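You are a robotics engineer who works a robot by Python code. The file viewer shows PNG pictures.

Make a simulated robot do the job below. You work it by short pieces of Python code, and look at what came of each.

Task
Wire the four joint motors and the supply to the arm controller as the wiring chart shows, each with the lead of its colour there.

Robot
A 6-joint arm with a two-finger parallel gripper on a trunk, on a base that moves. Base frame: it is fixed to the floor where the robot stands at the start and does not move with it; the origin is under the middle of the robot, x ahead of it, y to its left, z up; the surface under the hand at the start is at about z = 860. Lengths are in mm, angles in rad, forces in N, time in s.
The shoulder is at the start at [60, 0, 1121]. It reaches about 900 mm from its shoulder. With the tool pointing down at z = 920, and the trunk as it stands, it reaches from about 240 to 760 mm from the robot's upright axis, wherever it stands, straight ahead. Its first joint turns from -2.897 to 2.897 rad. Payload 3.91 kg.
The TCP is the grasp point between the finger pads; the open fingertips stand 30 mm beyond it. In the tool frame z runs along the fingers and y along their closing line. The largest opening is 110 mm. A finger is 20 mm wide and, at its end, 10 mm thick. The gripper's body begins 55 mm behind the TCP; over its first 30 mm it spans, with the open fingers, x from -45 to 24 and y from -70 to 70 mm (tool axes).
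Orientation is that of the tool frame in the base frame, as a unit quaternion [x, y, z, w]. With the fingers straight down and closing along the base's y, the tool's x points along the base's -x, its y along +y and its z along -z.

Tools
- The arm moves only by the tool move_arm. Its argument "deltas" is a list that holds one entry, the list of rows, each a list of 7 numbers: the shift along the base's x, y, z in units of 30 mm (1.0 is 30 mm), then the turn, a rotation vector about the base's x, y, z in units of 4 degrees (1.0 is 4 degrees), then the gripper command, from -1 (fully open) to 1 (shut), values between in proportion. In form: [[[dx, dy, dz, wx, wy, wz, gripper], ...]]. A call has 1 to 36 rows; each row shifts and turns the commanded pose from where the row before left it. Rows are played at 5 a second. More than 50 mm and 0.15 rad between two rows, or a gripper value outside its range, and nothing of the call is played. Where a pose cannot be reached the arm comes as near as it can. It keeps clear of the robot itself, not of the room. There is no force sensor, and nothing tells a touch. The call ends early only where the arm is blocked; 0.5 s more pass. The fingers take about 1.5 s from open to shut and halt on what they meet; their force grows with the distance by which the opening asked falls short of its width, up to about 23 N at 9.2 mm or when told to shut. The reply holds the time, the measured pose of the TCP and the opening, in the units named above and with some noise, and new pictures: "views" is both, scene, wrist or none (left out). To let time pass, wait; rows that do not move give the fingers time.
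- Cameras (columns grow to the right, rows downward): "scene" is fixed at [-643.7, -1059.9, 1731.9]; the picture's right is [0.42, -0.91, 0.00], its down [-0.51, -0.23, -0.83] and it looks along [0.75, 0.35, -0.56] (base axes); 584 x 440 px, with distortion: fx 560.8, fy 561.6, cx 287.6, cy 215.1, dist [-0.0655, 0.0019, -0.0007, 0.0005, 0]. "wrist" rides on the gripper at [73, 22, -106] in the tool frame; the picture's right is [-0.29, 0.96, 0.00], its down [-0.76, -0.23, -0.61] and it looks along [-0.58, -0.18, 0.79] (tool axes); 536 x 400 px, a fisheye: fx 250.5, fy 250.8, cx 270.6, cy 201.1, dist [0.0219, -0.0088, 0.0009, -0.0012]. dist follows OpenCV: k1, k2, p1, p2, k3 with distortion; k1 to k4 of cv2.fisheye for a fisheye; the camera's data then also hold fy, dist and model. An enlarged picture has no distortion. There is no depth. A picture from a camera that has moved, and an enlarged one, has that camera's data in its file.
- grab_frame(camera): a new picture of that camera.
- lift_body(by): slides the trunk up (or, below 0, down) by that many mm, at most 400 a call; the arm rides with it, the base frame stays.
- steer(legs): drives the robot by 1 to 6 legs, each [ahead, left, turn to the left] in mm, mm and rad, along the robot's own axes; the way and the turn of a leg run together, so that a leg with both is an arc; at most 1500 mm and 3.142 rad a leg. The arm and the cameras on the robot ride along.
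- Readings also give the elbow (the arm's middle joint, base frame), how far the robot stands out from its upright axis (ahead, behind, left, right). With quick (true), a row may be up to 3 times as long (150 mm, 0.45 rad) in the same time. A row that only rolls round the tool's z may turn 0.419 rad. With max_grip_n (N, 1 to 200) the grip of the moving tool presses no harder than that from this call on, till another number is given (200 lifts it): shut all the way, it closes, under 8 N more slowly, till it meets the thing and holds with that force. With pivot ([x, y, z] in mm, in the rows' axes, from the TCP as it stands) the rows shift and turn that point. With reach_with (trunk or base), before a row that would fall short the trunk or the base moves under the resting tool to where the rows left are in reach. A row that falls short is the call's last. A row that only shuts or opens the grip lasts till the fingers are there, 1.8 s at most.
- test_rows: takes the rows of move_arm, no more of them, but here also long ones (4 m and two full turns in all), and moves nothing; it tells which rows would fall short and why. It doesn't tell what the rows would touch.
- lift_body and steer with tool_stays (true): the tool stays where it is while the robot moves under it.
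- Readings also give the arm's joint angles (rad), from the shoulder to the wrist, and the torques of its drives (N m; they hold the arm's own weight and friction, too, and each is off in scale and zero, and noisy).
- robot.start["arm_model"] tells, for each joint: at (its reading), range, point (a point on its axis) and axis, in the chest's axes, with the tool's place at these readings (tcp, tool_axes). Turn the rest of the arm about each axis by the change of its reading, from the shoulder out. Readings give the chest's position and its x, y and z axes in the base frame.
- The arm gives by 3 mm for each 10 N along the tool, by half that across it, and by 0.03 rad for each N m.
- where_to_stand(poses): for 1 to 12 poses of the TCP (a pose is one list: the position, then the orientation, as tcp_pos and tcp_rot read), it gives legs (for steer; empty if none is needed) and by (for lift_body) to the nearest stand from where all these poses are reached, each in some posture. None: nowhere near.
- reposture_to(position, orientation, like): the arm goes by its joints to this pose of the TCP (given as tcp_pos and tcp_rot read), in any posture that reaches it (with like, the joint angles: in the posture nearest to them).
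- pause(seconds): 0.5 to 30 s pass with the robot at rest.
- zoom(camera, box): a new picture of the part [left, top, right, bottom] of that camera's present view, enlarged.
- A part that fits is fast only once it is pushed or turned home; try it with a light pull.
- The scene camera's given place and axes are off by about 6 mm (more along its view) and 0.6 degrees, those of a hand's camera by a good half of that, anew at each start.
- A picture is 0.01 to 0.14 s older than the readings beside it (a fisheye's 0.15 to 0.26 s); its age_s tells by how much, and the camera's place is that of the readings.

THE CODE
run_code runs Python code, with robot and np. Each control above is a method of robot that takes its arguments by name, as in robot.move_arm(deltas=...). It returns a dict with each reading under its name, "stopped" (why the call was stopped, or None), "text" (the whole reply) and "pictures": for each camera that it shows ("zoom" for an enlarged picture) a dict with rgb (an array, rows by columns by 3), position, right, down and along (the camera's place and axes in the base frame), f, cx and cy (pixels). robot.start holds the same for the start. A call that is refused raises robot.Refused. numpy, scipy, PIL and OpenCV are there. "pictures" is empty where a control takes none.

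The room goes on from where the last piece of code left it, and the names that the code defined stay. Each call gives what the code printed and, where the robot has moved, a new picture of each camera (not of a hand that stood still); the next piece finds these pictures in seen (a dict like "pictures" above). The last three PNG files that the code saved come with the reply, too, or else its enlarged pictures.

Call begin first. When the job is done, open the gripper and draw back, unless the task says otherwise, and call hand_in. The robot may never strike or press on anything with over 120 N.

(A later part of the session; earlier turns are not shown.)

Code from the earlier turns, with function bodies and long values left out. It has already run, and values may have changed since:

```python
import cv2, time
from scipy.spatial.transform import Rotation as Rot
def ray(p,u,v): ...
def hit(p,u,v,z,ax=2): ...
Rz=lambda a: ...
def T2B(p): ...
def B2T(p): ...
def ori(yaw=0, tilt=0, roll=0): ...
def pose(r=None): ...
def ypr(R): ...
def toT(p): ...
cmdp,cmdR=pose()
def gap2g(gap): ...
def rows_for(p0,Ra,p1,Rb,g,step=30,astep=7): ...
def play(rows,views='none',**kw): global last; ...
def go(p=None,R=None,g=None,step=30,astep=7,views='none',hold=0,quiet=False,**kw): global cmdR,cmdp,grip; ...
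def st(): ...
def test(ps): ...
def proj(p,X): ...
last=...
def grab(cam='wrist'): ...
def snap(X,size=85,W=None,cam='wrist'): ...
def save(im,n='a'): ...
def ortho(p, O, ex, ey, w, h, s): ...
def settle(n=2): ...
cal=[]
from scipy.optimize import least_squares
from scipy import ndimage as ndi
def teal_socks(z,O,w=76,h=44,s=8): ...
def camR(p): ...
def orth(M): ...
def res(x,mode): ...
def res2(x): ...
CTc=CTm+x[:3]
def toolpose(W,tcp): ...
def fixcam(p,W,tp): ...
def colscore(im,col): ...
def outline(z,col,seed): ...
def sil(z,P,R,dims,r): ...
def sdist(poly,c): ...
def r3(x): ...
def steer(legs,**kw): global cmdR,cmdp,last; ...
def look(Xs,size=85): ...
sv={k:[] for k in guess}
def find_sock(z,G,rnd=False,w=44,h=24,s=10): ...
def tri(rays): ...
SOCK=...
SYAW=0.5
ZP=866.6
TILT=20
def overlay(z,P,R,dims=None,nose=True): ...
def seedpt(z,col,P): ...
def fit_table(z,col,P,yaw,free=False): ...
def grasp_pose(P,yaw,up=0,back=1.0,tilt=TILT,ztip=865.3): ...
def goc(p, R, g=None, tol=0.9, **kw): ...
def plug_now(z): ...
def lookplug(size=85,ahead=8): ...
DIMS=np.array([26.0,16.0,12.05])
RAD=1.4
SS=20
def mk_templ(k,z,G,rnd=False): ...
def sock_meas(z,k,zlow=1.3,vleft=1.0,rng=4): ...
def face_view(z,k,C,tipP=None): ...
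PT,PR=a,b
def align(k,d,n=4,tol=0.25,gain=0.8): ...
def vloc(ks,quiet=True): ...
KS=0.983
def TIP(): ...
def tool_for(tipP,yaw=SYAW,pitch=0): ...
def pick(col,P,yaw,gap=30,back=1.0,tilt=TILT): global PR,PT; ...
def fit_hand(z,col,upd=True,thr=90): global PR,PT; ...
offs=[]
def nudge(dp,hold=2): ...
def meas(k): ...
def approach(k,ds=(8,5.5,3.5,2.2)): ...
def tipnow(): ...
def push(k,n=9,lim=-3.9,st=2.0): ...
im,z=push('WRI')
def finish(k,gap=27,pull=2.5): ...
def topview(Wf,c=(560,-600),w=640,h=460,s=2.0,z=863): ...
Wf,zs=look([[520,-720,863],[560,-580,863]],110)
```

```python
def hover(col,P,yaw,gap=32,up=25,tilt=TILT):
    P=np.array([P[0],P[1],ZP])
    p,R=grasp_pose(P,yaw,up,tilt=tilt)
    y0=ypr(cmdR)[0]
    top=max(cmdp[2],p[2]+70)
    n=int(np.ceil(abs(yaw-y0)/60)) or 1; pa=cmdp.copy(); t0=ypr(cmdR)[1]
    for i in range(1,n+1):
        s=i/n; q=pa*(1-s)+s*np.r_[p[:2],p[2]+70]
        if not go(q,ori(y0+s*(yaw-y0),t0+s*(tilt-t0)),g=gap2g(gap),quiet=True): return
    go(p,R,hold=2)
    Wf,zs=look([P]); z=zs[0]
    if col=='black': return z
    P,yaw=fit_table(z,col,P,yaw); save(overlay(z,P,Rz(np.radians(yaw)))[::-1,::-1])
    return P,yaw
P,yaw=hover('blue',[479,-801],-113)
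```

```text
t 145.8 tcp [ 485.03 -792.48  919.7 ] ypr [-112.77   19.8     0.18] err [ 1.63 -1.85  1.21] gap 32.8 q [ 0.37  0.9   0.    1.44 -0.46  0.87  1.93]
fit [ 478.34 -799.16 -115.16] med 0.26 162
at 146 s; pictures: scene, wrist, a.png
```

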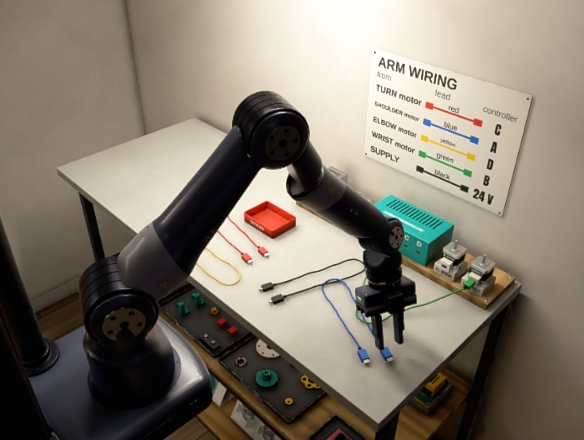

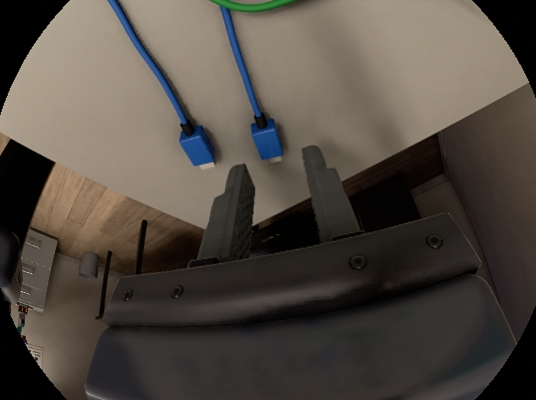

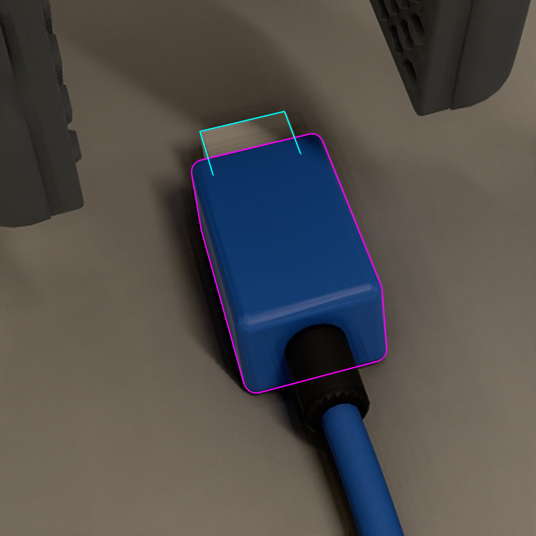

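```python
pick('blue',P,yaw)
def carry(Pp,yaw,step=20,tilt=TILT,**kw):
    R=ori(yaw,tilt); return go(np.array(Pp,float)-R@PT,R,step=step,astep=5,**kw)
carry([465,-790,900],-115)
carry([410,-740,905],-120)
carry([400,-680,960],-110,hold=1)
Sc=grab('scene'); save(snap([480,-640,880],200,Sc,'scene'))
```

```text
e0 [-0.22  0.33  2.  ] e1 [ 0.87 -0.96  0.66]
t 147.8 tcp [ 483.64 -790.34  892.8 ] ypr [-115.24   20.      0.16] err [ 0.34 -1.12  1.11] gap 29.7 q [ 0.36  0.96  0.    1.42 -0.47  0.84  1.99]
fit [ 481.29 -794.41 -115.42] med 0.3 155
plug in tool [ 3.92 -0.19 26.74] tip z 864.8725679260324
t 149.2 tcp [ 483.14 -790.44  893.3 ] ypr [-115.3    19.94    0.06] err [-0.17 -1.21  1.61] gap 15.2 q [ 0.36  0.96  0.    1.43 -0.47  0.84  1.99]
t 150.9 tcp [ 468.22 -786.48  929.  ] ypr [-115.24   20.      0.16] err [ 1.19 -1.56  2.53] gap 15.2 q [ 0.37  0.86  0.    1.49 -0.46  0.87  1.97]
t 152.4 tcp [ 412.9 -736.5  933.8] ypr [-120.1    20.03    0.14] err [ 0.44 -1.39  2.33] gap 15.2 q [ 0.3   0.75  0.    1.72 -0.48  0.81  2.16]
t 153.9 tcp [ 401.57 -676.43  989.3 ] ypr [-109.98   19.84    0.06] err [-0.   -1.67  2.83] gap 15.2 q [ 0.15  0.55  0.    1.83 -0.45  0.88  2.09]
at 154 s; pictures: scene, wrist, a.png
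```

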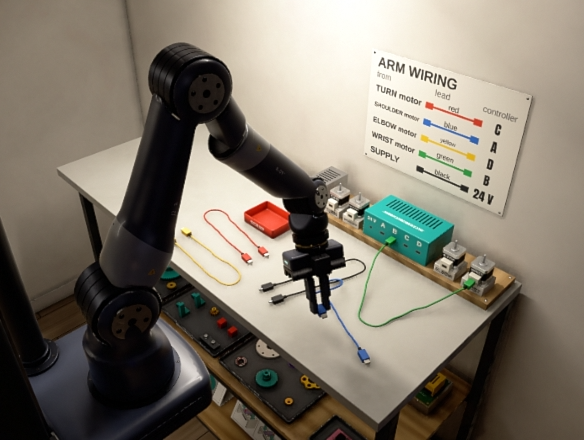

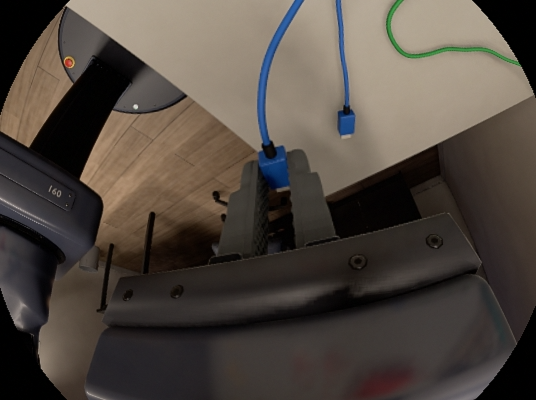

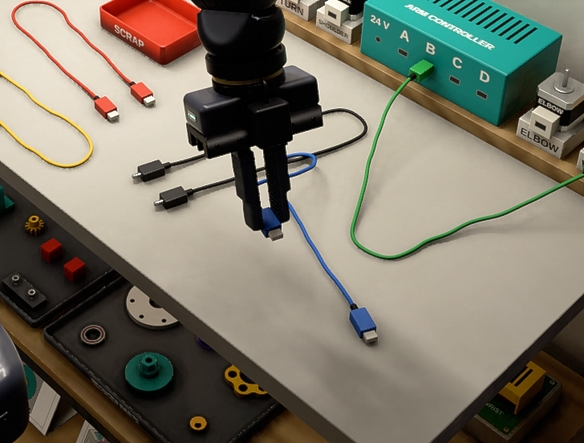

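```python
Wf,z=lookplug()
print(PT); i1=fit_hand(z,'blue'); print(PT); i1=fit_hand(z,'blue'); print(PT)
def margin(): 
    m=PR.T@(np.array([-9.5,0,28.5])-(CTc+(PT-CTc)*KS)); print('finger front corner in plug frame',m,'pitch',Rot.from_matrix(ori(0,TILT)@PR).as_rotvec(degrees=True)); return m
margin()
Sc=grab('scene'); zz=snap(cmdp+cmdR@PT,50,Sc,'scene')
save(i1); save(zz,'b')
```

```text
[ 3.92  0.32 26.74]
hand fit [ 5.32  0.19 -0.76  0.09 -0.91 -0.36] n 137 med 0.4
[-0.77  0.45 29.36]
hand fit [ 0.17 -0.05 -0.13  0.1  -0.52 -0.13] n 251 med 0.31
[-0.89  0.39 29.55]
finger front corner in plug frame [ 9.73 -0.59  2.17] pitch [-0.78 -0.42 -0.92]
at 154 s; pictures: a.png, b.png
```

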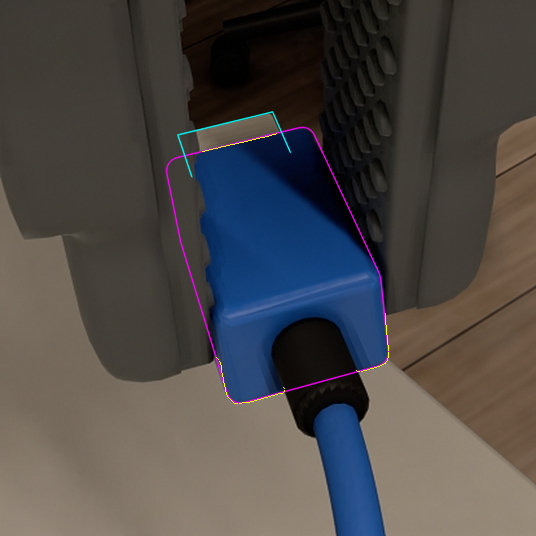

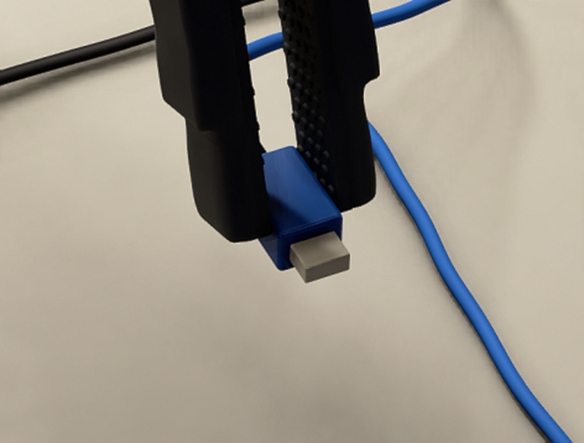

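```python
carry([430,-600,1020],-110)
carry([480,-500,1030],-70)
carry([560,-450,1000],-20)
carry([620,-455,970],0,hold=1)
Sc=grab('scene'); save(snap([560,-560,880],220,Sc,'scene'))
```

```text
t 155.7 tcp [ 433.08 -589.6  1049.4 ] ypr [-109.98   19.84    0.06] err [-0.29 -0.02  1.94] gap 15.2 q [-0.07  0.48  0.    1.68 -0.35  1.15  2.17]
t 158.1 tcp [ 477.97 -490.14 1059.7 ] ypr [-69.94  20.2   -0.03] err [ 2.08 -0.29  2.24] gap 15.2 q [-0.31  0.5   0.    1.62 -0.41  1.04  1.76]
t 160.5 tcp [ 550.65 -449.67 1027.4 ] ypr [-20.16  20.27   0.23] err [ 1.07 -3.05 -0.06] gap 15.2 q [-0.29  0.62  0.    1.55 -0.32  0.71  0.87]
t 162.0 tcp [ 608.23 -456.67  996.4 ] ypr [-0.02 20.02  0.21] err [-0.83 -1.27 -1.06] gap 15.2 q [-0.19  0.77  0.    1.4  -0.11  0.64  0.28]
at 162 s; pictures: scene, wrist, a.png
```

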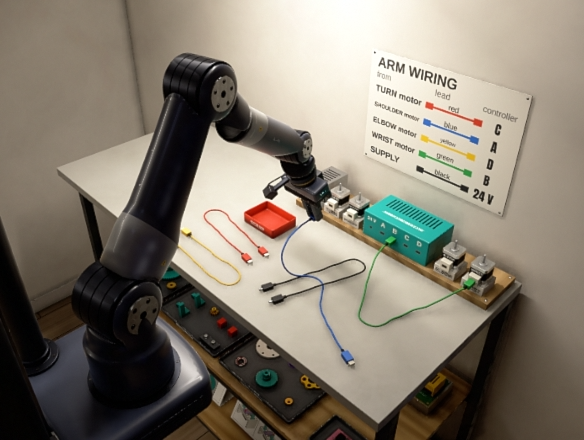

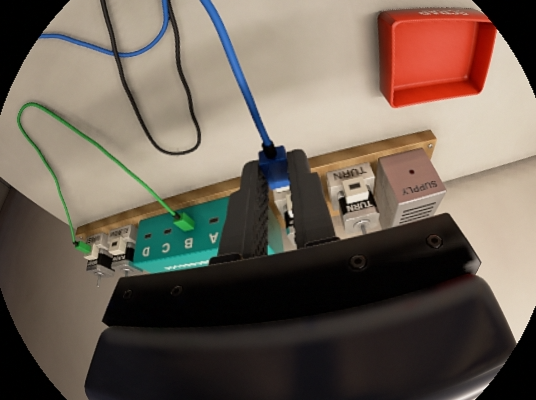

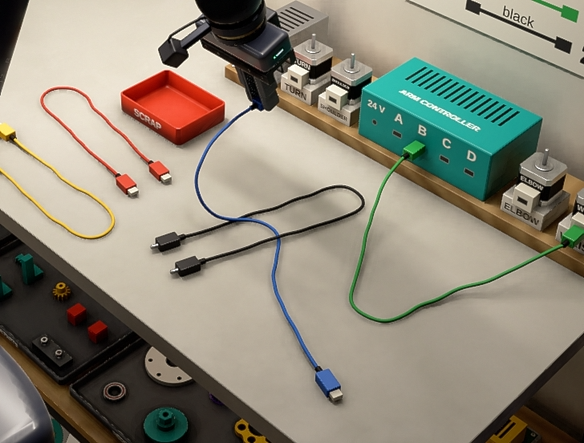

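```python
TEMPL2={}
def mk2(k,z):
    f=find_sock(z,SOCK[k],k in('SUP','V24'),w=24); TEMPL2[k]=ortho(z,f[0],[0,-1,0],[0,0,-1],36,30,SS)[0]
for j,k in enumerate('ABCD'): mk2(k,cal[1]['fz'][j//2])
for k,i in dict(SUP=1,TURN=0,SHO=1,V24=1,ELB=0,WRI=0).items(): mk2(k,sv[k][i])
def sock_meas2(z,k,tq,rng=3.0):
    rnd=k in('SUP','V24'); G=SOCK[k]
    lo=max(tq[2]+(2.7 if not rnd else PINTOP),G[2]-5.5); hi=max(G[2]+6.5,lo+3.5)
    vl=tq[1]+(-0.5 if not rnd else 1.0)+0.14*max(0,(G[2]-tq[2])/0.72)*0.3; vr=min(G[1]-(9 if not rnd else 6),vl-6)
    w=np.floor((vl-vr)*SS)/SS+1e-6; h=np.floor((hi-lo)*SS)/SS+1e-6; c=np.array([G[0],vl-w/2,lo+h/2])
    pa=ortho(z,c,[0,-1,0],[0,0,-1],w,h,SS)[0]
    f=lambda a: cv2.GaussianBlur(a.astype(np.float32),(0,0),1.0)
    m=cv2.matchTemplate(f(TEMPL2[k]),f(pa),cv2.TM_CCOEFF_NORMED)
    # patch's top-left at template pixel (ix,iy) -> socket centre
    iy,ix=np.mgrid[:m.shape[0],:m.shape[1]]
    cv_=vl-(18-ix/SS); cz=(lo+h)-(15-iy/SS)
    m=np.where((np.abs(cv_-G[1])<rng)&(np.abs(cz-G[2])<rng),m,-1); j=np.unravel_index(np.argmax(m),m.shape)
    return np.array([G[0],cv_[j],cz[j]]),m[j]
def meas(k):
    Wf,z=lookplug(); pt,Rt=z['tp']; Pp,Rp=plug_now(z); tip=pt+Rt@TIP()
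    ctip=cmdp+cmdR@TIP(); offs.append(tip[0]-ctip[0]); d=SOCK[k][0]-(ctip[0]+np.mean(offs[-5:]))
    w=tip-z['position']; w/=w[0]; tq=tip+w*(SOCK[k][0]-tip[0])
    C,mx=sock_meas2(z,k,tq)
    er=C-tq; e=er+w*d; e[0]=d; e[1]-=d*np.tan(np.radians(SYAW))
    print('d %.2f'%d,'e',e[1:],'eray',er[1:],'ncc %.2f'%mx,'C',C[1:],'off %.1f'%offs[-1],'cmd',cmdp,'tq',np.array(last['joint torques'])[[0,1,3,5]])
    im=np.hstack([cv2.resize(overlay(z,Pp,Rp)[::-1,::-1],(480,480)),face_view(z,k,C,tq)])
    return e,er,w,im,mx
def stage(k,col):
    p,R=tool_for(SOCK[k]-[32,0,0]); go(p,R,step=15,hold=2)
    Wf,z=lookplug(); i1=fit_hand(z,col); margin()
    p,R=tool_for(SOCK[k]-[12,0,0]); go(p,R,step=8,hold=2); offs.clear()
    return i1
i1=stage('SHO','blue'); im=approach('SHO'); save(np.hstack([cv2.resize(i1,(480,480)),im]))
```

```text
t 163.8 tcp [ 684.74 -462.04  941.  ] ypr [ 1.53 19.49  0.9 ] err [-0.41 -0.97  1.17] gap 15.2 q [-0.15  1.03  0.    1.08 -0.05  0.69  0.17]
hand fit [ 0.72 -0.04 -0.72 -0.02 -0.33  0.09] n 304 med 0.33
finger front corner in plug frame [ 9.03 -0.57  2.82] pitch [-0.8  -0.76 -0.82]
t 164.9 tcp [ 705.41 -463.39  942.2 ] ypr [ 1.53 19.49  0.9 ] err [ 0.81 -2.36  1.6 ] gap 15.2 q [-0.14  1.07  0.    0.98 -0.04  0.74  0.15]
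d 10.97 e [ 1.73 -1.44] eray [2.96 6.6 ] ncc 0.98 C [-459.4   914.35] off 1.0 cmd [ 704.6  -461.03  940.6 ] tq [  0.79 -23.74  -9.93  -0.17]
d 8.98 e [ 0.59 -0.37] eray [1.61 6.2 ] ncc 0.99 C [-459.25  914.05] off -0.9 cmd [ 707.56 -459.62  939.69] tq [  0.49 -24.57  -9.61  -0.2 ]
d 5.64 e [ 0.07 -0.83] eray [0.71 3.3 ] ncc 0.99 C [-458.94  913.67] off -0.4 cmd [ 711.04 -459.11  939.63] tq [  0.66 -25.05  -9.49  -0.27]
d 3.62 e [ 0.36 -0.5 ] eray [0.77 2.15] ncc 0.99 C [-459.83  914.09] off -0.5 cmd [ 713.18 -459.03  939.21] tq [  0.7  -24.   -10.3   -0.14]
d 2.35 e [-0.11  0.83] eray [0.16 2.55] ncc 0.99 C [-459.9   913.81] off -0.9 cmd [ 714.59 -458.74  939.04] tq [  0.48 -25.13  -9.68  -0.22]
d 2.61 e [ 0.47 -1.42] eray [0.77 0.5 ] ncc 0.99 C [-458.86  913.35] off -0.3 cmd [ 714.59 -458.82  939.95] tq [  0.17 -24.41  -9.54  -0.27]
d 2.50 e [ 0.19 -0.69] eray [0.47 1.15] ncc 1.00 C [-459.09  913.93] off -0.4 cmd [ 714.59 -458.44  939.05] tq [  0.53 -24.65 -10.    -0.19]
d 2.25 e [-0.39 -0.3 ] eray [-0.13  1.35] ncc 0.99 C [-458.78  913.35] off 0.9 cmd [ 714.59 -458.29  938.74] tq [  0.4  -25.25  -9.53  -0.26]
at 170 s; pictures: scene, wrist, a.png
```

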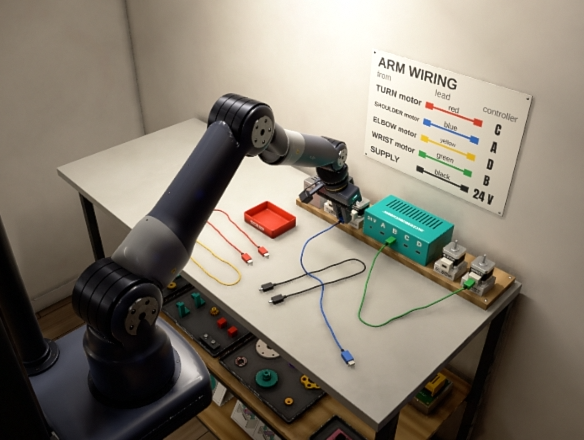

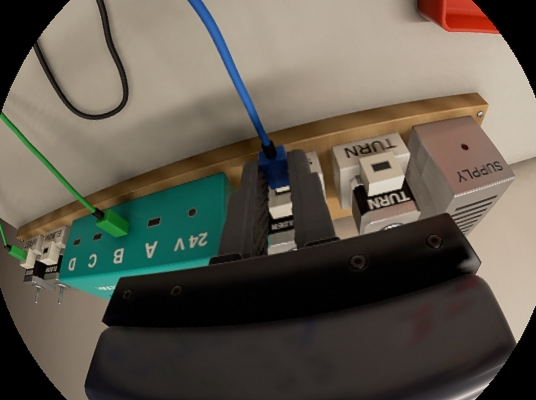

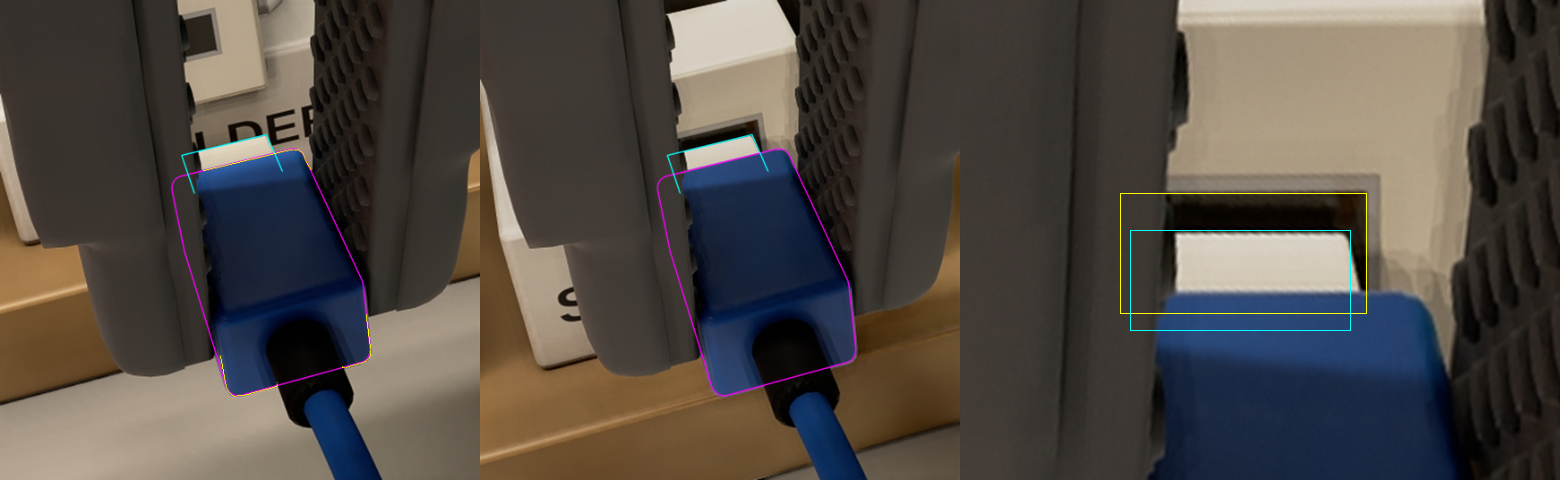

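```python
def enter(k,e,n=2):
    ims=[]
    for i in range(n):
        nudge([1.6,np.clip(0.6*e[1],-0.5,0.5),np.clip(0.5*(e[2]+0.3),-0.5,0.5) if e[0]>0.5 else 0]); e,er,w,im,mx=meas(k); ims.append(im[:,480:])
    return e,np.hstack(ims)
e,im=enter('SHO',np.array([2.25,-0.39,-0.3])); save(im)
```

```text
d 0.63 e [-0.22  0.59] eray [-0.14  1.05] ncc 0.99 C [-458.87  913.24] off -0.4 cmd [ 716.19 -458.51  938.74] tq [  0.57 -24.48  -9.9   -0.2 ]
d -1.16 e [0.08 0.4 ] eray [-0.05 -0.45] ncc 0.96 C [-459.31  913.95] off -0.0 cmd [ 717.79 -458.63  939.19] tq [  1.54 -25.05 -10.15  -0.5 ]
at 172 s; pictures: scene, wrist, a.png
```

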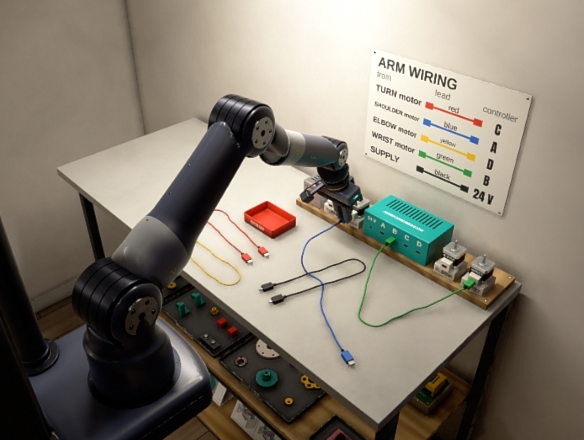

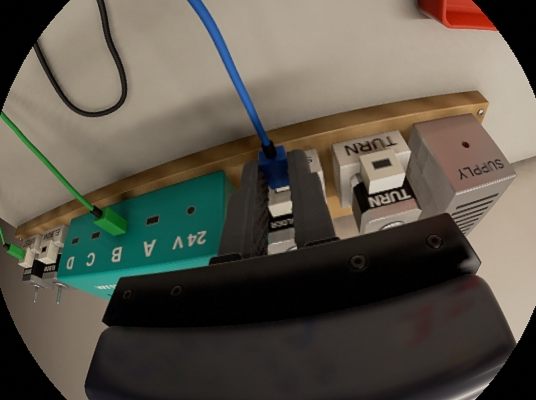

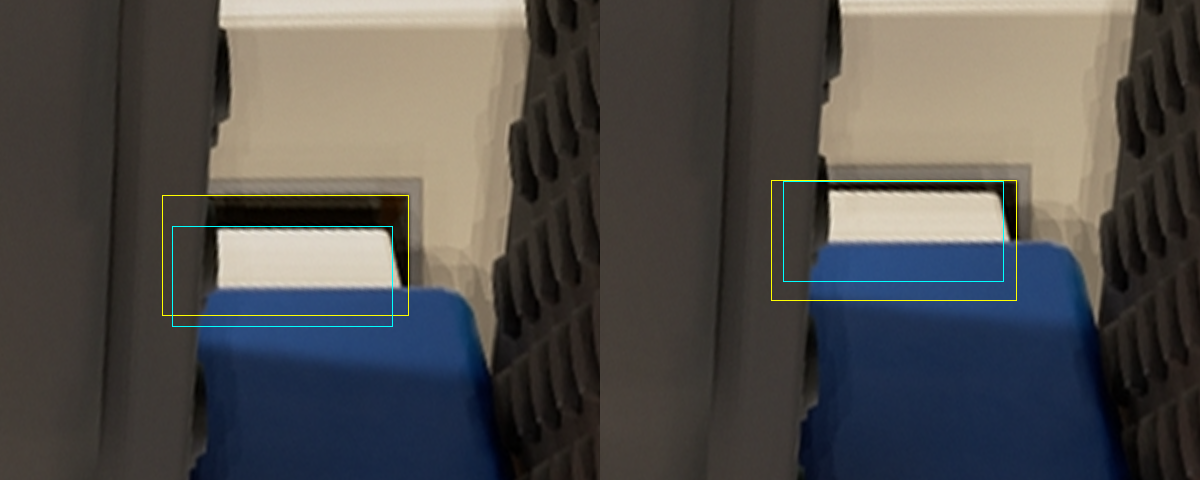

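```python
im,z=push('SHO'); save(im); save(overlay(z,*plug_now(z))[::-1,::-1],'b')
```

```text
cmd tip depth 3.2 tip-sock [ 1.97  0.41 -0.01] tq [  1.55 -24.91 -11.4   -0.95]
cmd tip depth 5.2 tip-sock [3.98 0.82 0.03] tq [  0.78 -24.76 -11.96  -1.38]
cmd tip depth 7.2 tip-sock [ 4.03  0.32 -0.58] tq [  0.83 -24.49 -13.26  -1.66]
cmd tip depth 9.2 tip-sock [ 7.84  0.63 -0.56] tq [  0.63 -24.35 -13.39  -1.8 ]
cmd tip depth 11.2 tip-sock [ 8.36 -0.03  0.3 ] tq [  1.58 -24.78 -13.87  -1.68]
cmd tip depth 13.2 tip-sock [ 8.56  0.57 -0.29] tq [  1.3  -26.41 -15.98  -2.38]
cmd tip depth 15.2 tip-sock [8.9  0.71 0.26] tq [  1.09 -27.05 -17.68  -3.05]
cmd tip depth 17.2 tip-sock [8.75 0.73 0.02] tq [  1.65 -28.03 -20.69  -4.19]
at 177 s; pictures: scene, wrist, a.png, b.png
```

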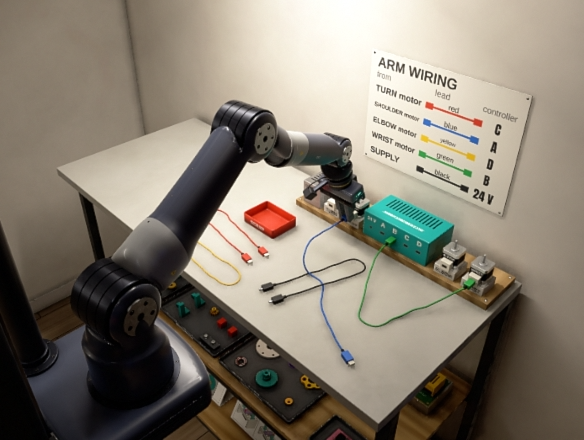

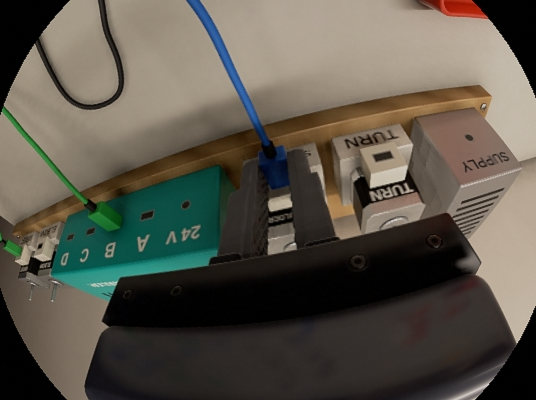

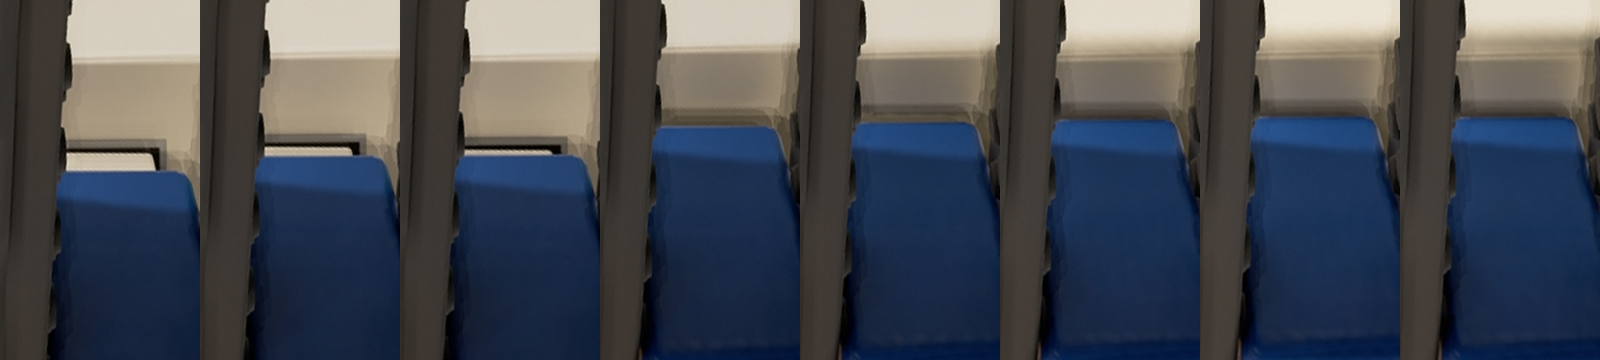

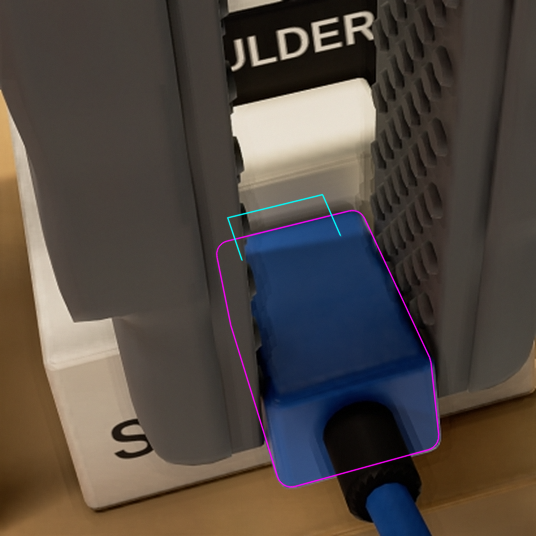

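```python
save(finish('SHO'),'b')
go([560,-480,1030],ori(0,10),g=gap2g(110))
kv=[]
for p,y,t in [([470,-495,945],0,-5),([440,-495,945],60,10),([440,-495,945],120,15),([440,-495,945],-60,10)]:
    if abs(y-ypr(cmdR)[0])>100: go(p,ori(30,10),quiet=True)
    go(p,ori(y,t),hold=2)
    Wf,zs=look([[445,-475,867],[434,-523,867]],90); kv.append(zs)
save(np.vstack([np.hstack([cv2.resize(g[k]['rgb'],(500,500),interpolation=cv2.INTER_AREA) for g in kv]) for k in(0,1)]))
```

```text
home cmd depth 17.2 tip-sock [8.75 0.73 0.02] tq [  1.65 -28.03 -20.69  -4.19]
eased cmd depth 9.8 tip-sock [8.22 0.33 0.  ] tq [  0.19 -24.16 -10.06  -0.73]
pull cmd depth 6.4 tip-sock [ 8.46  0.92 -0.25] tq [ -0.74 -24.87  -7.54   0.55]
neutral cmd depth 9.2 tip-sock [8.1  0.65 0.04] tq [ -0.59 -24.72 -11.28  -0.51]
t 183.7 tcp [ 707.92 -459.7   984.  ] ypr [ 1.25 19.08  0.64] err [ 2.16 -1.14  0.81] gap 27.0 q [-0.15  1.02  0.    0.95 -0.04  0.84  0.16]
t 185.4 tcp [ 559.   -482.52 1030.8 ] ypr [ 0.08 10.05 -0.06] err [-1.   -2.52  0.8 ] gap 109.8 q [-0.15  0.66  0.    1.44 -0.04  0.87  0.18]
t 186.8 tcp [ 470.01 -497.18  948.2 ] ypr [-0.21 -4.92  0.1 ] err [ 0.01 -2.18  3.2 ] gap 109.8 q [-0.13  0.73  0.    1.62  0.02  0.87  0.13]
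t 189.1 tcp [ 440.8  -497.62  945.5 ] ypr [60.05  9.76  0.13] err [ 0.8  -2.62  0.5 ] gap 109.8 q [-0.07  0.63  0.    1.86  0.26  0.58 -1.19]
t 191.4 tcp [ 440.54 -496.43  947.4 ] ypr [119.84  15.32   0.22] err [ 0.54 -1.43  2.4 ] gap 109.8 q [-0.02  0.71  0.    1.71  0.3   0.87 -2.27]
t 197.5 tcp [ 440.02 -496.75  947.1 ] ypr [-59.91  10.08  -0.09] err [ 0.02 -1.75  2.1 ] gap 109.8 q [-0.23  0.64  0.    1.83 -0.29  0.64  1.51]
at 198 s; pictures: scene, wrist, b.png, a.png
```

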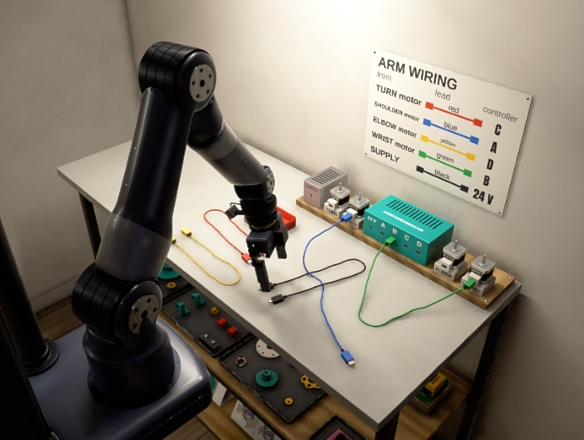

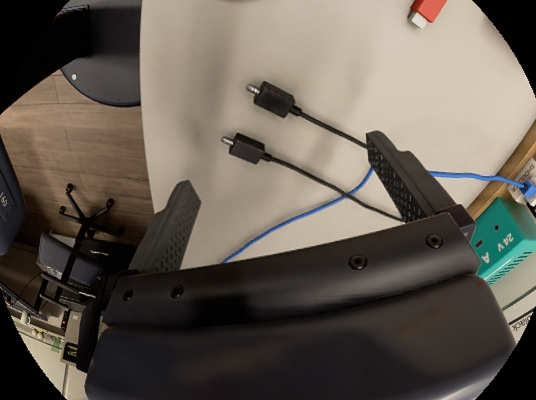

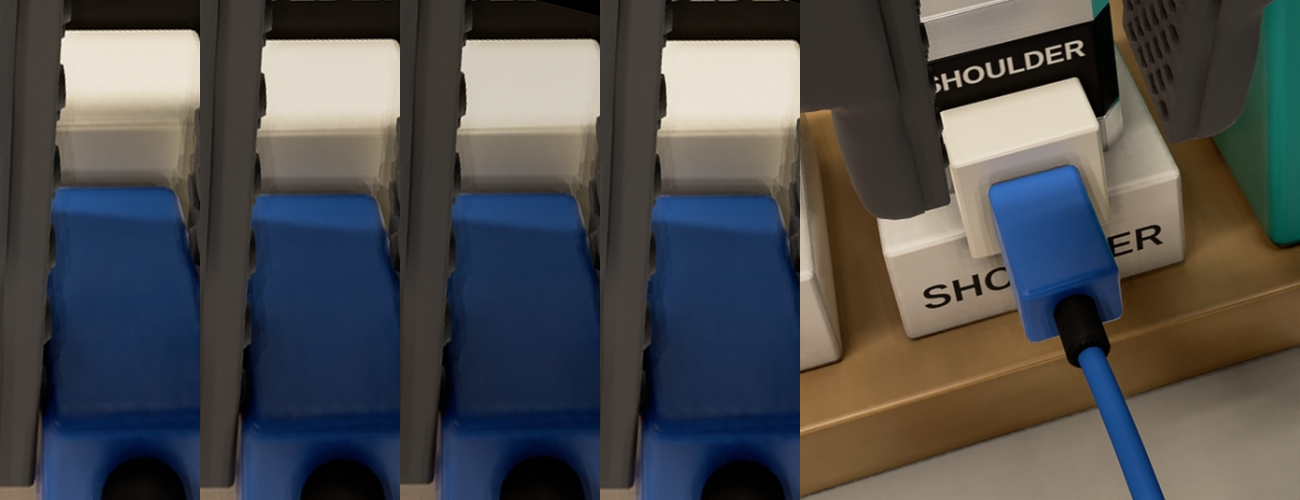

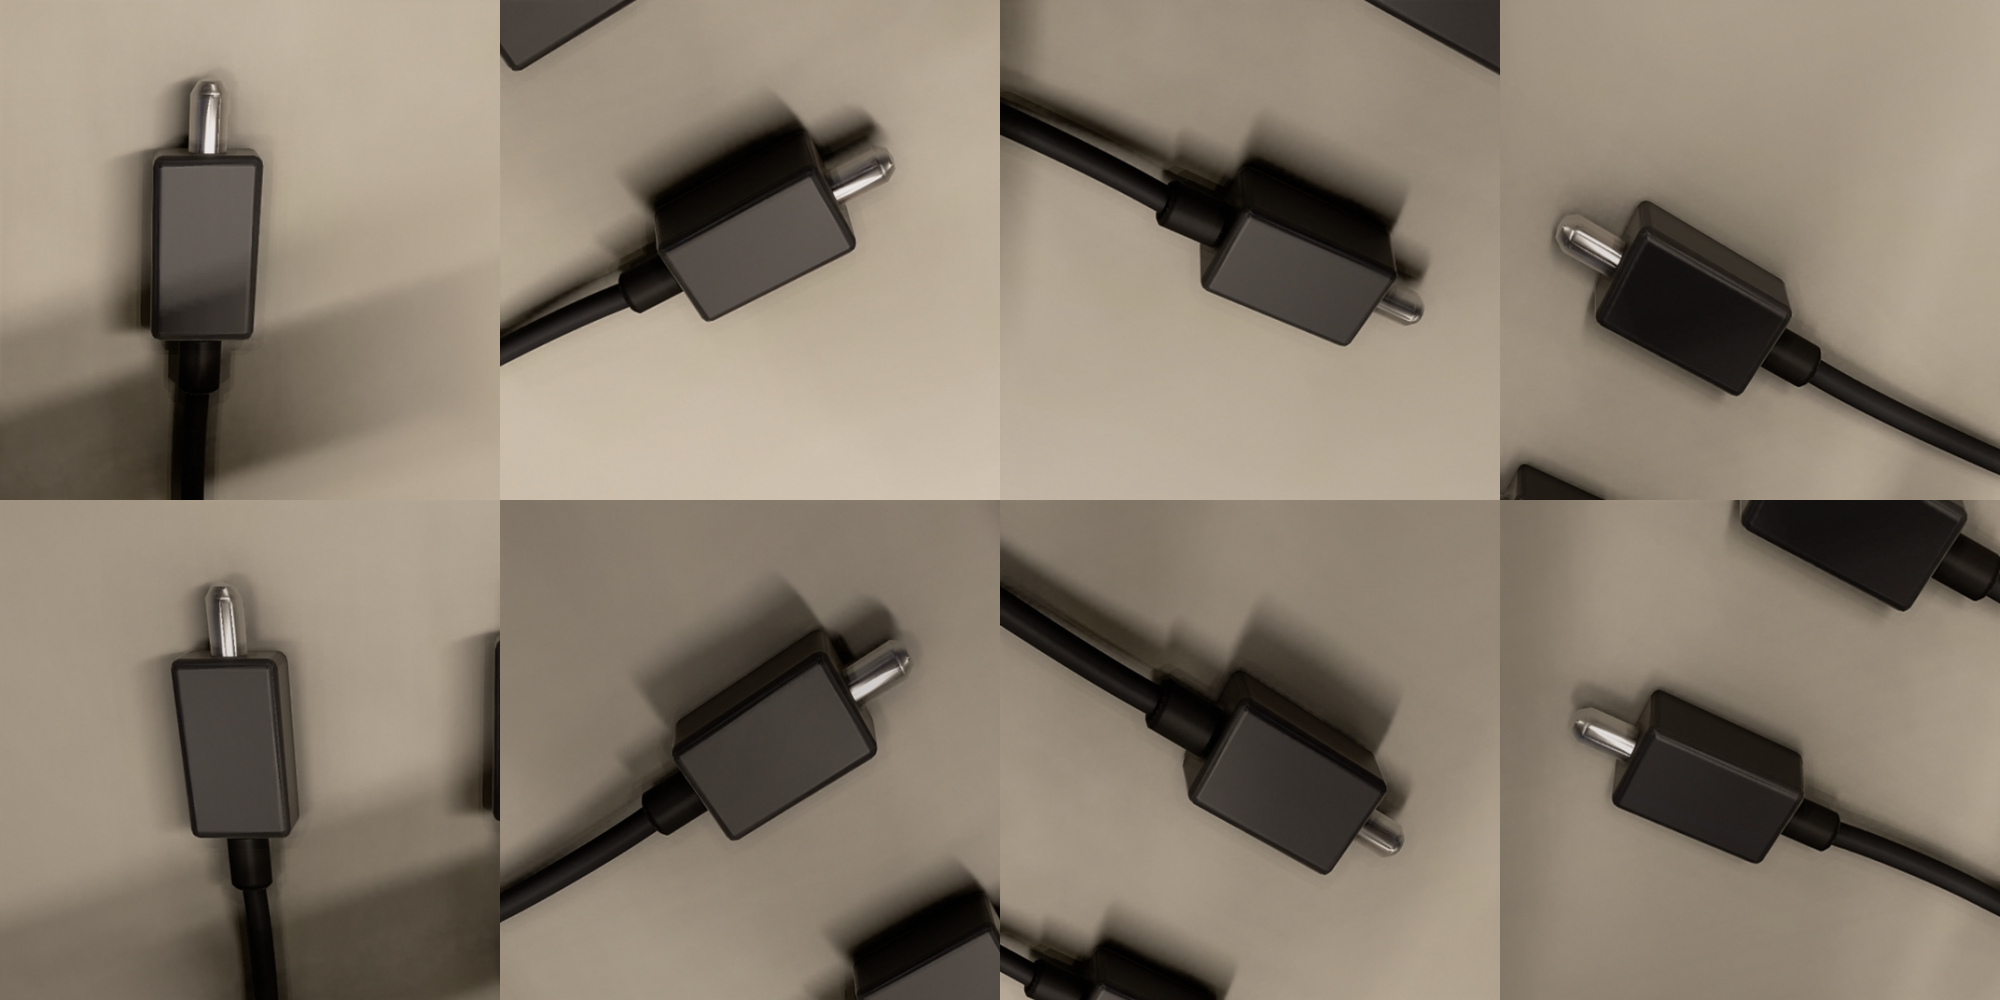

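```python
def edge_pts(z,poly,search=8,stepl=4,thr=2.0):
    f=cv2.GaussianBlur(z['rgb'].astype(np.float32),(0,0),0.8)
    e=np.roll(poly,-1,0)-poly; L=np.linalg.norm(e,axis=1); cs=np.r_[0,np.cumsum(L)]
    t=np.arange(0,cs[-1],stepl); i=np.clip(np.searchsorted(cs,t,side='right')-1,0,len(L)-1)
    p=poly[i]+e[i]*((t-cs[i])/L[i])[:,None]; n=np.c_[e[i,1],-e[i,0]]/L[i,None]
    if ((poly.mean(0)-p)*n).sum()>0: n=-n
    s=np.arange(-search,search+.01,0.25); q=p[:,None]+s[None,:,None]*n[:,None]
    v=np.stack([ndi.map_coordinates(f[...,c],[q[...,1],q[...,0]],order=1,mode='nearest') for c in range(3)],-1)
    g=ndi.gaussian_filter1d(v,2,axis=1,order=1)*4; m=np.linalg.norm(g,axis=2)*(g.sum(2)>0)
    j=m.argmax(1); mm=m.max(1); k=(mm>thr)&(j>1)&(j<len(s)-2)
    return q[np.arange(len(p)),j][k],mm[k]
sc=536/500
init=[]
for k,cs in enumerate([[(154,156),(263,157),(252,339),(152,338)],[(171,160),(277,159),(291,337),(190,338)]]):
    X=np.array([hit(kv[0][k],u*sc,v*sc,874) for u,v in cs]); d=X[0]+X[1]-X[2]-X[3]
    print(X.mean(0),np.degrees(np.arctan2(d[1],d[0])),np.linalg.norm(d)/2,np.linalg.norm(X[0]-X[1]))
    init+=[*X.mean(0)[:2],np.degrees(np.arctan2(d[1],d[0]))]
xk=np.r_[26,14,14,1.2,init,867.5,np.zeros(16)]
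zz=[(k,g[k]) for k in(0,1) for g in kv]
def pl(x,k): return np.r_[x[4+3*k:6+3*k],x[10]],Rz(np.radians(x[6+3*k]))
for srch in(16,10,5,3):
    pts=[edge_pts(z,sil(z,*pl(xk,k),xk[:3],xk[3])-xk[11+2*n:13+2*n],srch,thr=10)[0] for n,(k,z) in enumerate(zz)]
    fr=lambda x: np.concatenate([sdist(sil(z,*pl(x,k),x[:3],x[3]),pts[n]+x[11+2*n:13+2*n]) for n,(k,z) in enumerate(zz)]+[x[11:]/4])
    s=least_squares(fr,xk,loss='cauchy',f_scale=srch/5); xk=s.x
print(xk,np.median(np.abs(s.fun)))
ims=[]
for n,(k,z) in enumerate(zz):
    im=z['rgb'].copy(); cv2.polylines(im,[np.round((sil(z,*pl(xk,k),xk[:3],xk[3])-xk[11+2*n:13+2*n])*16).astype(np.int32)],True,(255,0,255),1,cv2.LINE_AA,4); ims.append(im[40:440,40:480])
save(np.vstack([np.hstack(ims[:4]),np.hstack(ims[4:])]))
for n,uv in [(0,(209,77)),(4,(222,83)),(3,(57,226)),(7,(74,218))]:
    k,z=zz[n]; Pk,Rk=pl(xk,k); print(Rk.T@(hit(z,*(np.array(uv)*sc+xk[11+2*n:13+2*n]),xk[10])-Pk))
for n,uv in [(0,(189,125)),(0,(227,125)),(4,(208,130)),(4,(246,130))]:
    k,z=zz[n]; Pk,Rk=pl(xk,k); print(Rk.T@(hit(z,*(np.array(uv)*sc+xk[11+2*n:13+2*n]),xk[10])-Pk))
```

```text
[ 438.96 -478.99  874.  ] 163.33795437349536 25.36248924708347 15.563279701263019
[ 427.9  -525.37  874.  ] 162.55302471257136 25.557635648370987 15.586729470135948
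[  25.77   15.78   12.12    1.49  439.56 -479.32  163.41  428.13 -525.79  163.44  868.28   -1.01   -4.01   -4.17    0.69   -0.76   -3.23    7.72
    0.39   -0.89    1.6    -2.6    -0.7     0.83   -0.95    5.84   -1.59] 0.21580841650817462
[23.37  0.05  0.  ]
[22.33 -0.08  0.  ]
[22.44  0.08  0.  ]
[22.15 -0.31  0.  ]
[17.33  2.72  0.  ]
[17.31 -2.79  0.  ]
[16.19  2.75  0.  ]
[16.17 -2.93  0.  ]
at 198 s; pictures: a.png
```

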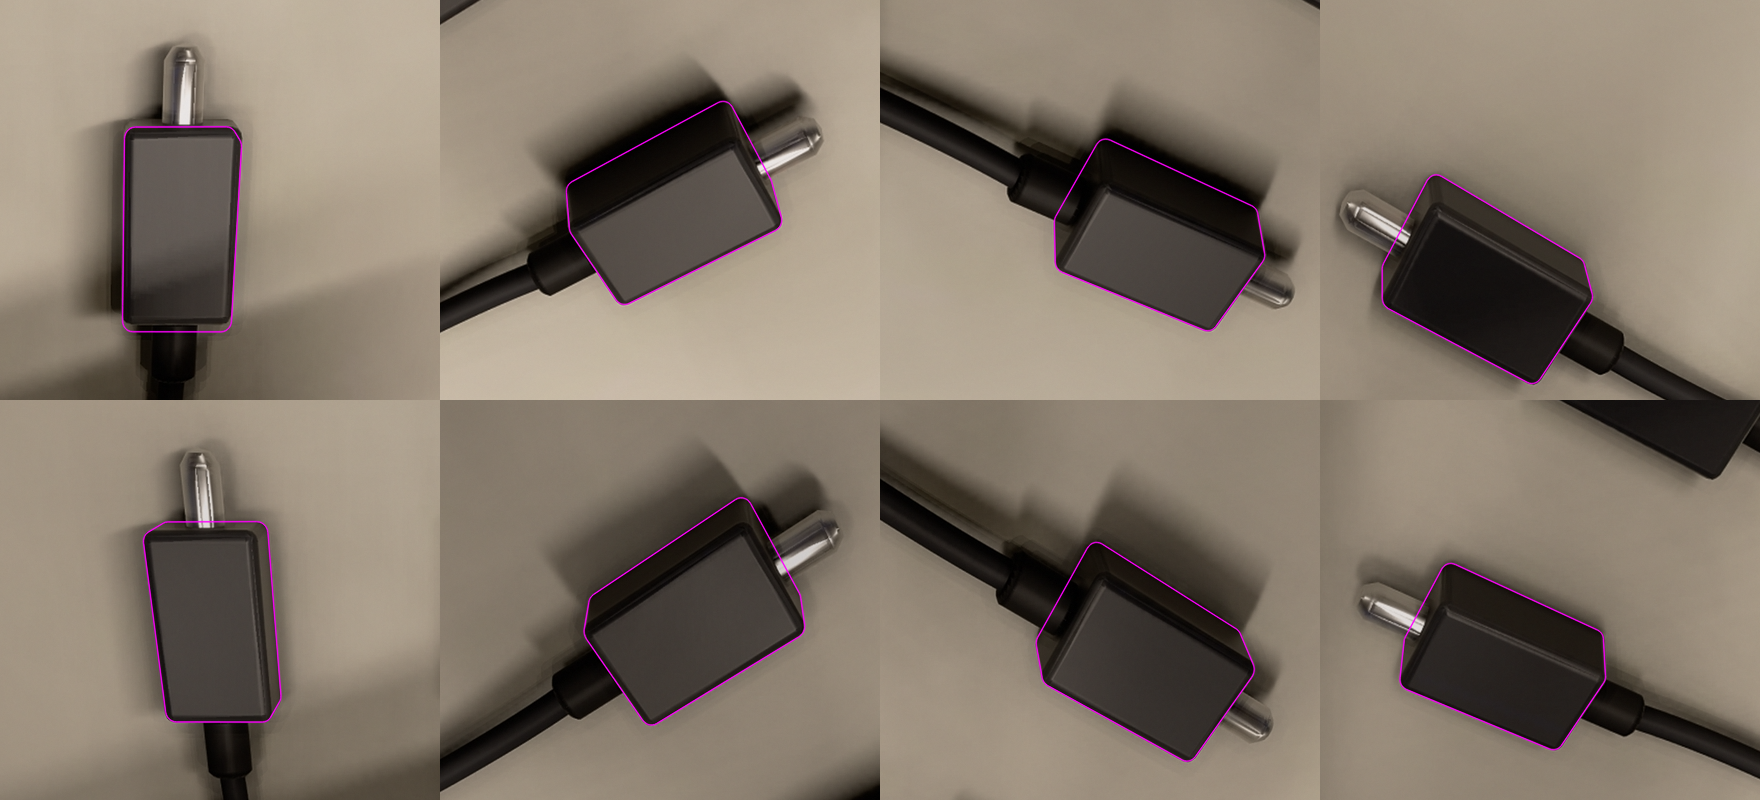

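```python
K1,K2=np.array([439.6,-479.3,ZP]),np.array([428.1,-525.8,ZP])
go([450,-520,1000],ori(0,10),g=gap2g(32))
p,R=grasp_pose(K2,163.4,0)
test([([450,-520,1000],ori(80,15)),(p+[0,0,90],R),(p,R)])
```

```text
t 199.7 tcp [ 449.45 -521.52 1001.3 ] ypr [-0.03  9.91  0.15] err [-0.55 -1.52  1.3 ] gap 31.9 q [-0.09  0.47  0.    1.86 -0.03  0.63  0.12]
every row is in reach
at 200 s; pictures: scene, wrist
```

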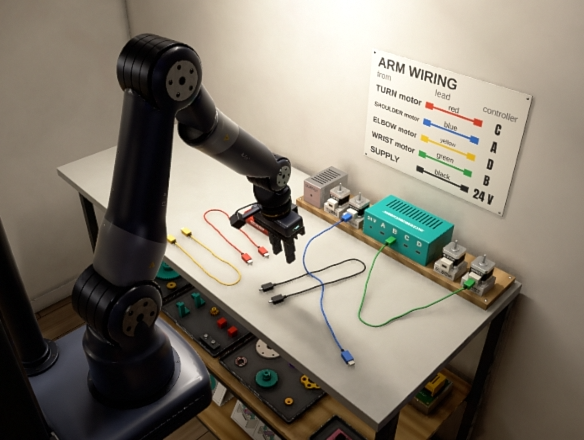

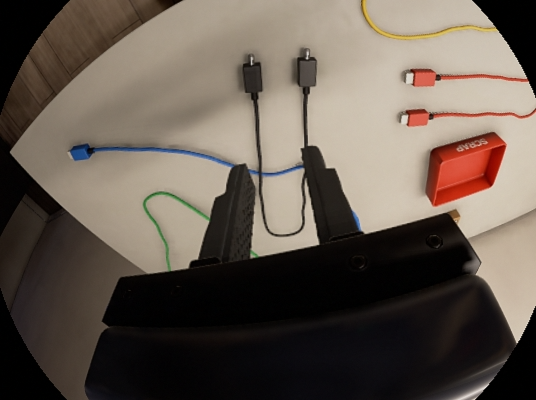

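```python
RND=False
_a=np.linspace(0,2*np.pi,32,endpoint=False)
PIN=np.vstack([np.c_[np.full(32,xx),r*np.cos(_a),r*np.sin(_a)] for xx,r in((13,2.75),(20.9,2.75),(22.4,1.5))])
def overlay(z,P,R,dims=None,nose=True):
    im=z['rgb'].copy()
    cv2.polylines(im,[np.round(sil(z,P,R,DIMS,RAD)*16).astype(np.int32)],True,(255,0,255),1,cv2.LINE_AA,4)
    if RND:
        q=cv2.convexHull(proj(z,P+PIN@R.T).astype(np.float32))[:,0]
        cv2.polylines(im,[np.round(q*16).astype(np.int32)],True,(0,255,255),1,cv2.LINE_AA,4)
    else:
        q=proj(z,P+np.array([[13,5.4,2.4],[21.05,5.4,2.4],[21.05,-5.4,2.4],[13,-5.4,2.4]])@R.T)
        cv2.polylines(im,[np.round(q*16).astype(np.int32)],False,(0,255,255),1,cv2.LINE_AA,4)
    return im
def fit_table_k(z,P,yaw):
    x=np.r_[P[:2],yaw]; pl=lambda x:(np.r_[x[:2],ZP],Rz(np.radians(x[2])))
    for srch in(25,14,8,4):
        c=edge_pts(z,sil(z,*pl(x),DIMS,RAD),srch,thr=8)[0]
        s=least_squares(lambda x:sdist(sil(z,*pl(x),DIMS,RAD),c),x,loss='cauchy',f_scale=srch/5); x=s.x
    print('fit',x,np.median(np.abs(s.fun)),len(c)); return np.r_[x[:2],ZP],x[2]
RND=True
z=hover('black',K2,163.4)
P,yaw=fit_table_k(z,K2,163.4); save(overlay(z,P,Rz(np.radians(yaw)))[::-1,::-1])
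```

```text
t 206.8 tcp [ 437.   -530.78  920.6 ] ypr [163.45  20.04   0.25] err [-1.9  -1.76  2.11] gap 31.9 q [-0.01  0.84  0.    1.58  0.11  1.06 -2.91]
fit [ 425.42 -525.87  163.24] 0.19196385291306228 114
at 207 s; pictures: scene, wrist, a.png
```

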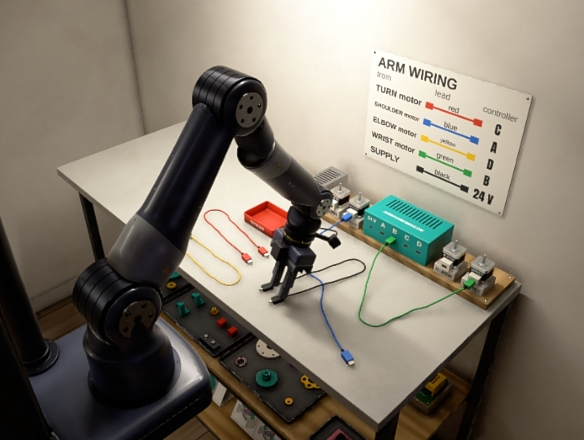

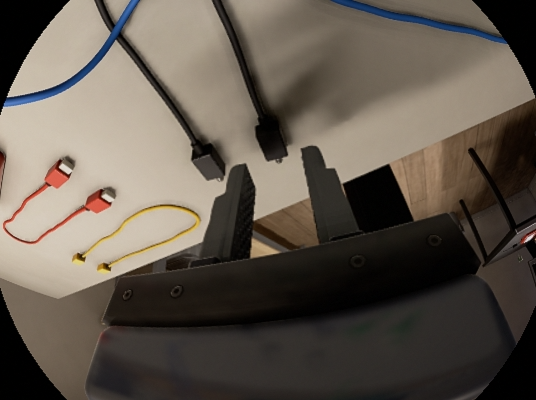

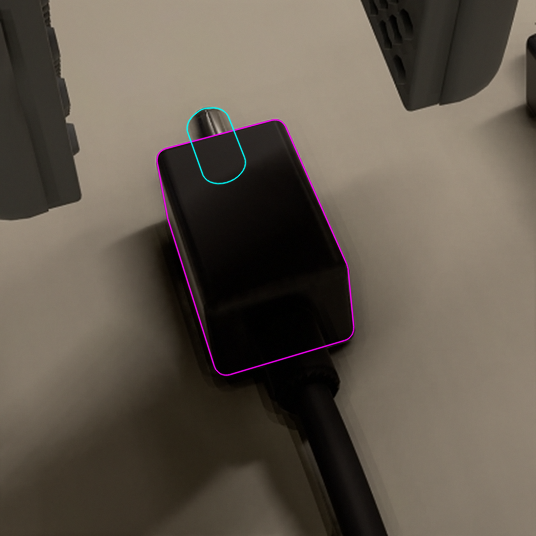

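```python
def fit_hand2(z,upd=True,srchs=(22,12,6,3)):
    global PT,PR
    pt,Rt=z['tp']; x=np.zeros(6)
    mdl=lambda x:(pt+Rt@(PT+PR@x[:3]),Rt@PR@Rot.from_rotvec(np.radians(x[3:6])).as_matrix())
    for srch in srchs:
        c,mm=edge_pts(z,sil(z,*mdl(x),DIMS,RAD),srch,2,thr=8)
        poly=sil(z,*mdl(x),DIMS,RAD); cen=poly.mean(0); o=c+(c-cen)/np.linalg.norm(c-cen,axis=1,keepdims=True)*6
        br=ndi.map_coordinates(z['rgb'].astype(float).max(2),[o[:,1],o[:,0]],order=1,mode='nearest'); c=c[br>88]
        sc=max(0.7,srch/5)
        def g(x):
            r=sdist(sil(z,*mdl(x),DIMS,RAD),c)*0.7; return np.r_[np.sign(r)*np.sqrt(sc**2*np.log1p((r/sc)**2)),x[0]/3,x[1]/0.12,x[2]/0.5,x[3]/0.4,x[4]/1.0,x[5]/0.3]
        x=least_squares(g,x).x
    print('hand fit',x,'n',len(c),'med',np.median(np.abs(sdist(sil(z,*mdl(x),DIMS,RAD),c))).round(2))
    i2=overlay(z,*mdl(x))
    for q in np.round(c).astype(int): i2[q[1],q[0]]=(255,255,0)
    if upd: PT,PR=PT+PR@x[:3],PR@Rot.from_rotvec(np.radians(x[3:6])).as_matrix()
    return i2[::-1,::-1]
P=np.array([426.3,-525.8,ZP])
pick('black',P,yaw)
carry([440,-535,960],160)
carry([490,-550,1060],120)
carry([520,-560,1080],60)
carry([540,-560,1080],10,hold=2)
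Wf,z=lookplug(); save(z['rgb'][::-1,::-1],'b')
Sc=grab('scene'); save(snap([560,-560,900],220,Sc,'scene'))
```

```text
e0 [-0.07  0.04  0.51] e1 [-0.07  0.04  0.51]
t 208.4 tcp [ 437.79 -532.51  893.6 ] ypr [163.45  20.04   0.25] err [ 0.71 -3.46  0.31] gap 30.0 q [-0.    0.9   0.    1.58  0.12  1.   -2.92]
plug in tool [-2.4  -1.47 29.78] tip z 865.5786795926826
t 209.8 tcp [ 437.79 -533.05  894.1 ] ypr [163.43  19.77  -0.08] err [ 0.71 -4.    0.81] gap 15.0 q [ 0.    0.9   0.    1.58  0.12  1.   -2.92]
t 212.0 tcp [ 455.08 -541.88  990.4 ] ypr [160.09  19.97  -0.05] err [ 3.28 -2.92  3.24] gap 15.0 q [ 0.03  0.72  0.    1.51  0.12  1.24 -2.87]
t 214.1 tcp [ 494.76 -562.03 1087.2 ] ypr [119.72  19.93   0.08] err [-1.74 -1.41  0.04] gap 15.0 q [ 0.15  0.6   0.    1.36  0.28  1.4  -2.31]
t 216.9 tcp [ 514.27 -574.28 1109.5 ] ypr [60.2  19.79  0.42] err [ 0.22 -3.34  2.34] gap 15.0 q [ 0.19  0.46  0.    1.51  0.37  1.09 -1.39]
t 219.4 tcp [ 525.74 -564.97 1109.4 ] ypr [ 9.96 19.9   0.08] err [-2.06 -2.5   2.24] gap 15.0 q [ 0.06  0.39  0.    1.61  0.1   0.81 -0.28]
at 219 s; pictures: scene, wrist, b.png, a.png
```

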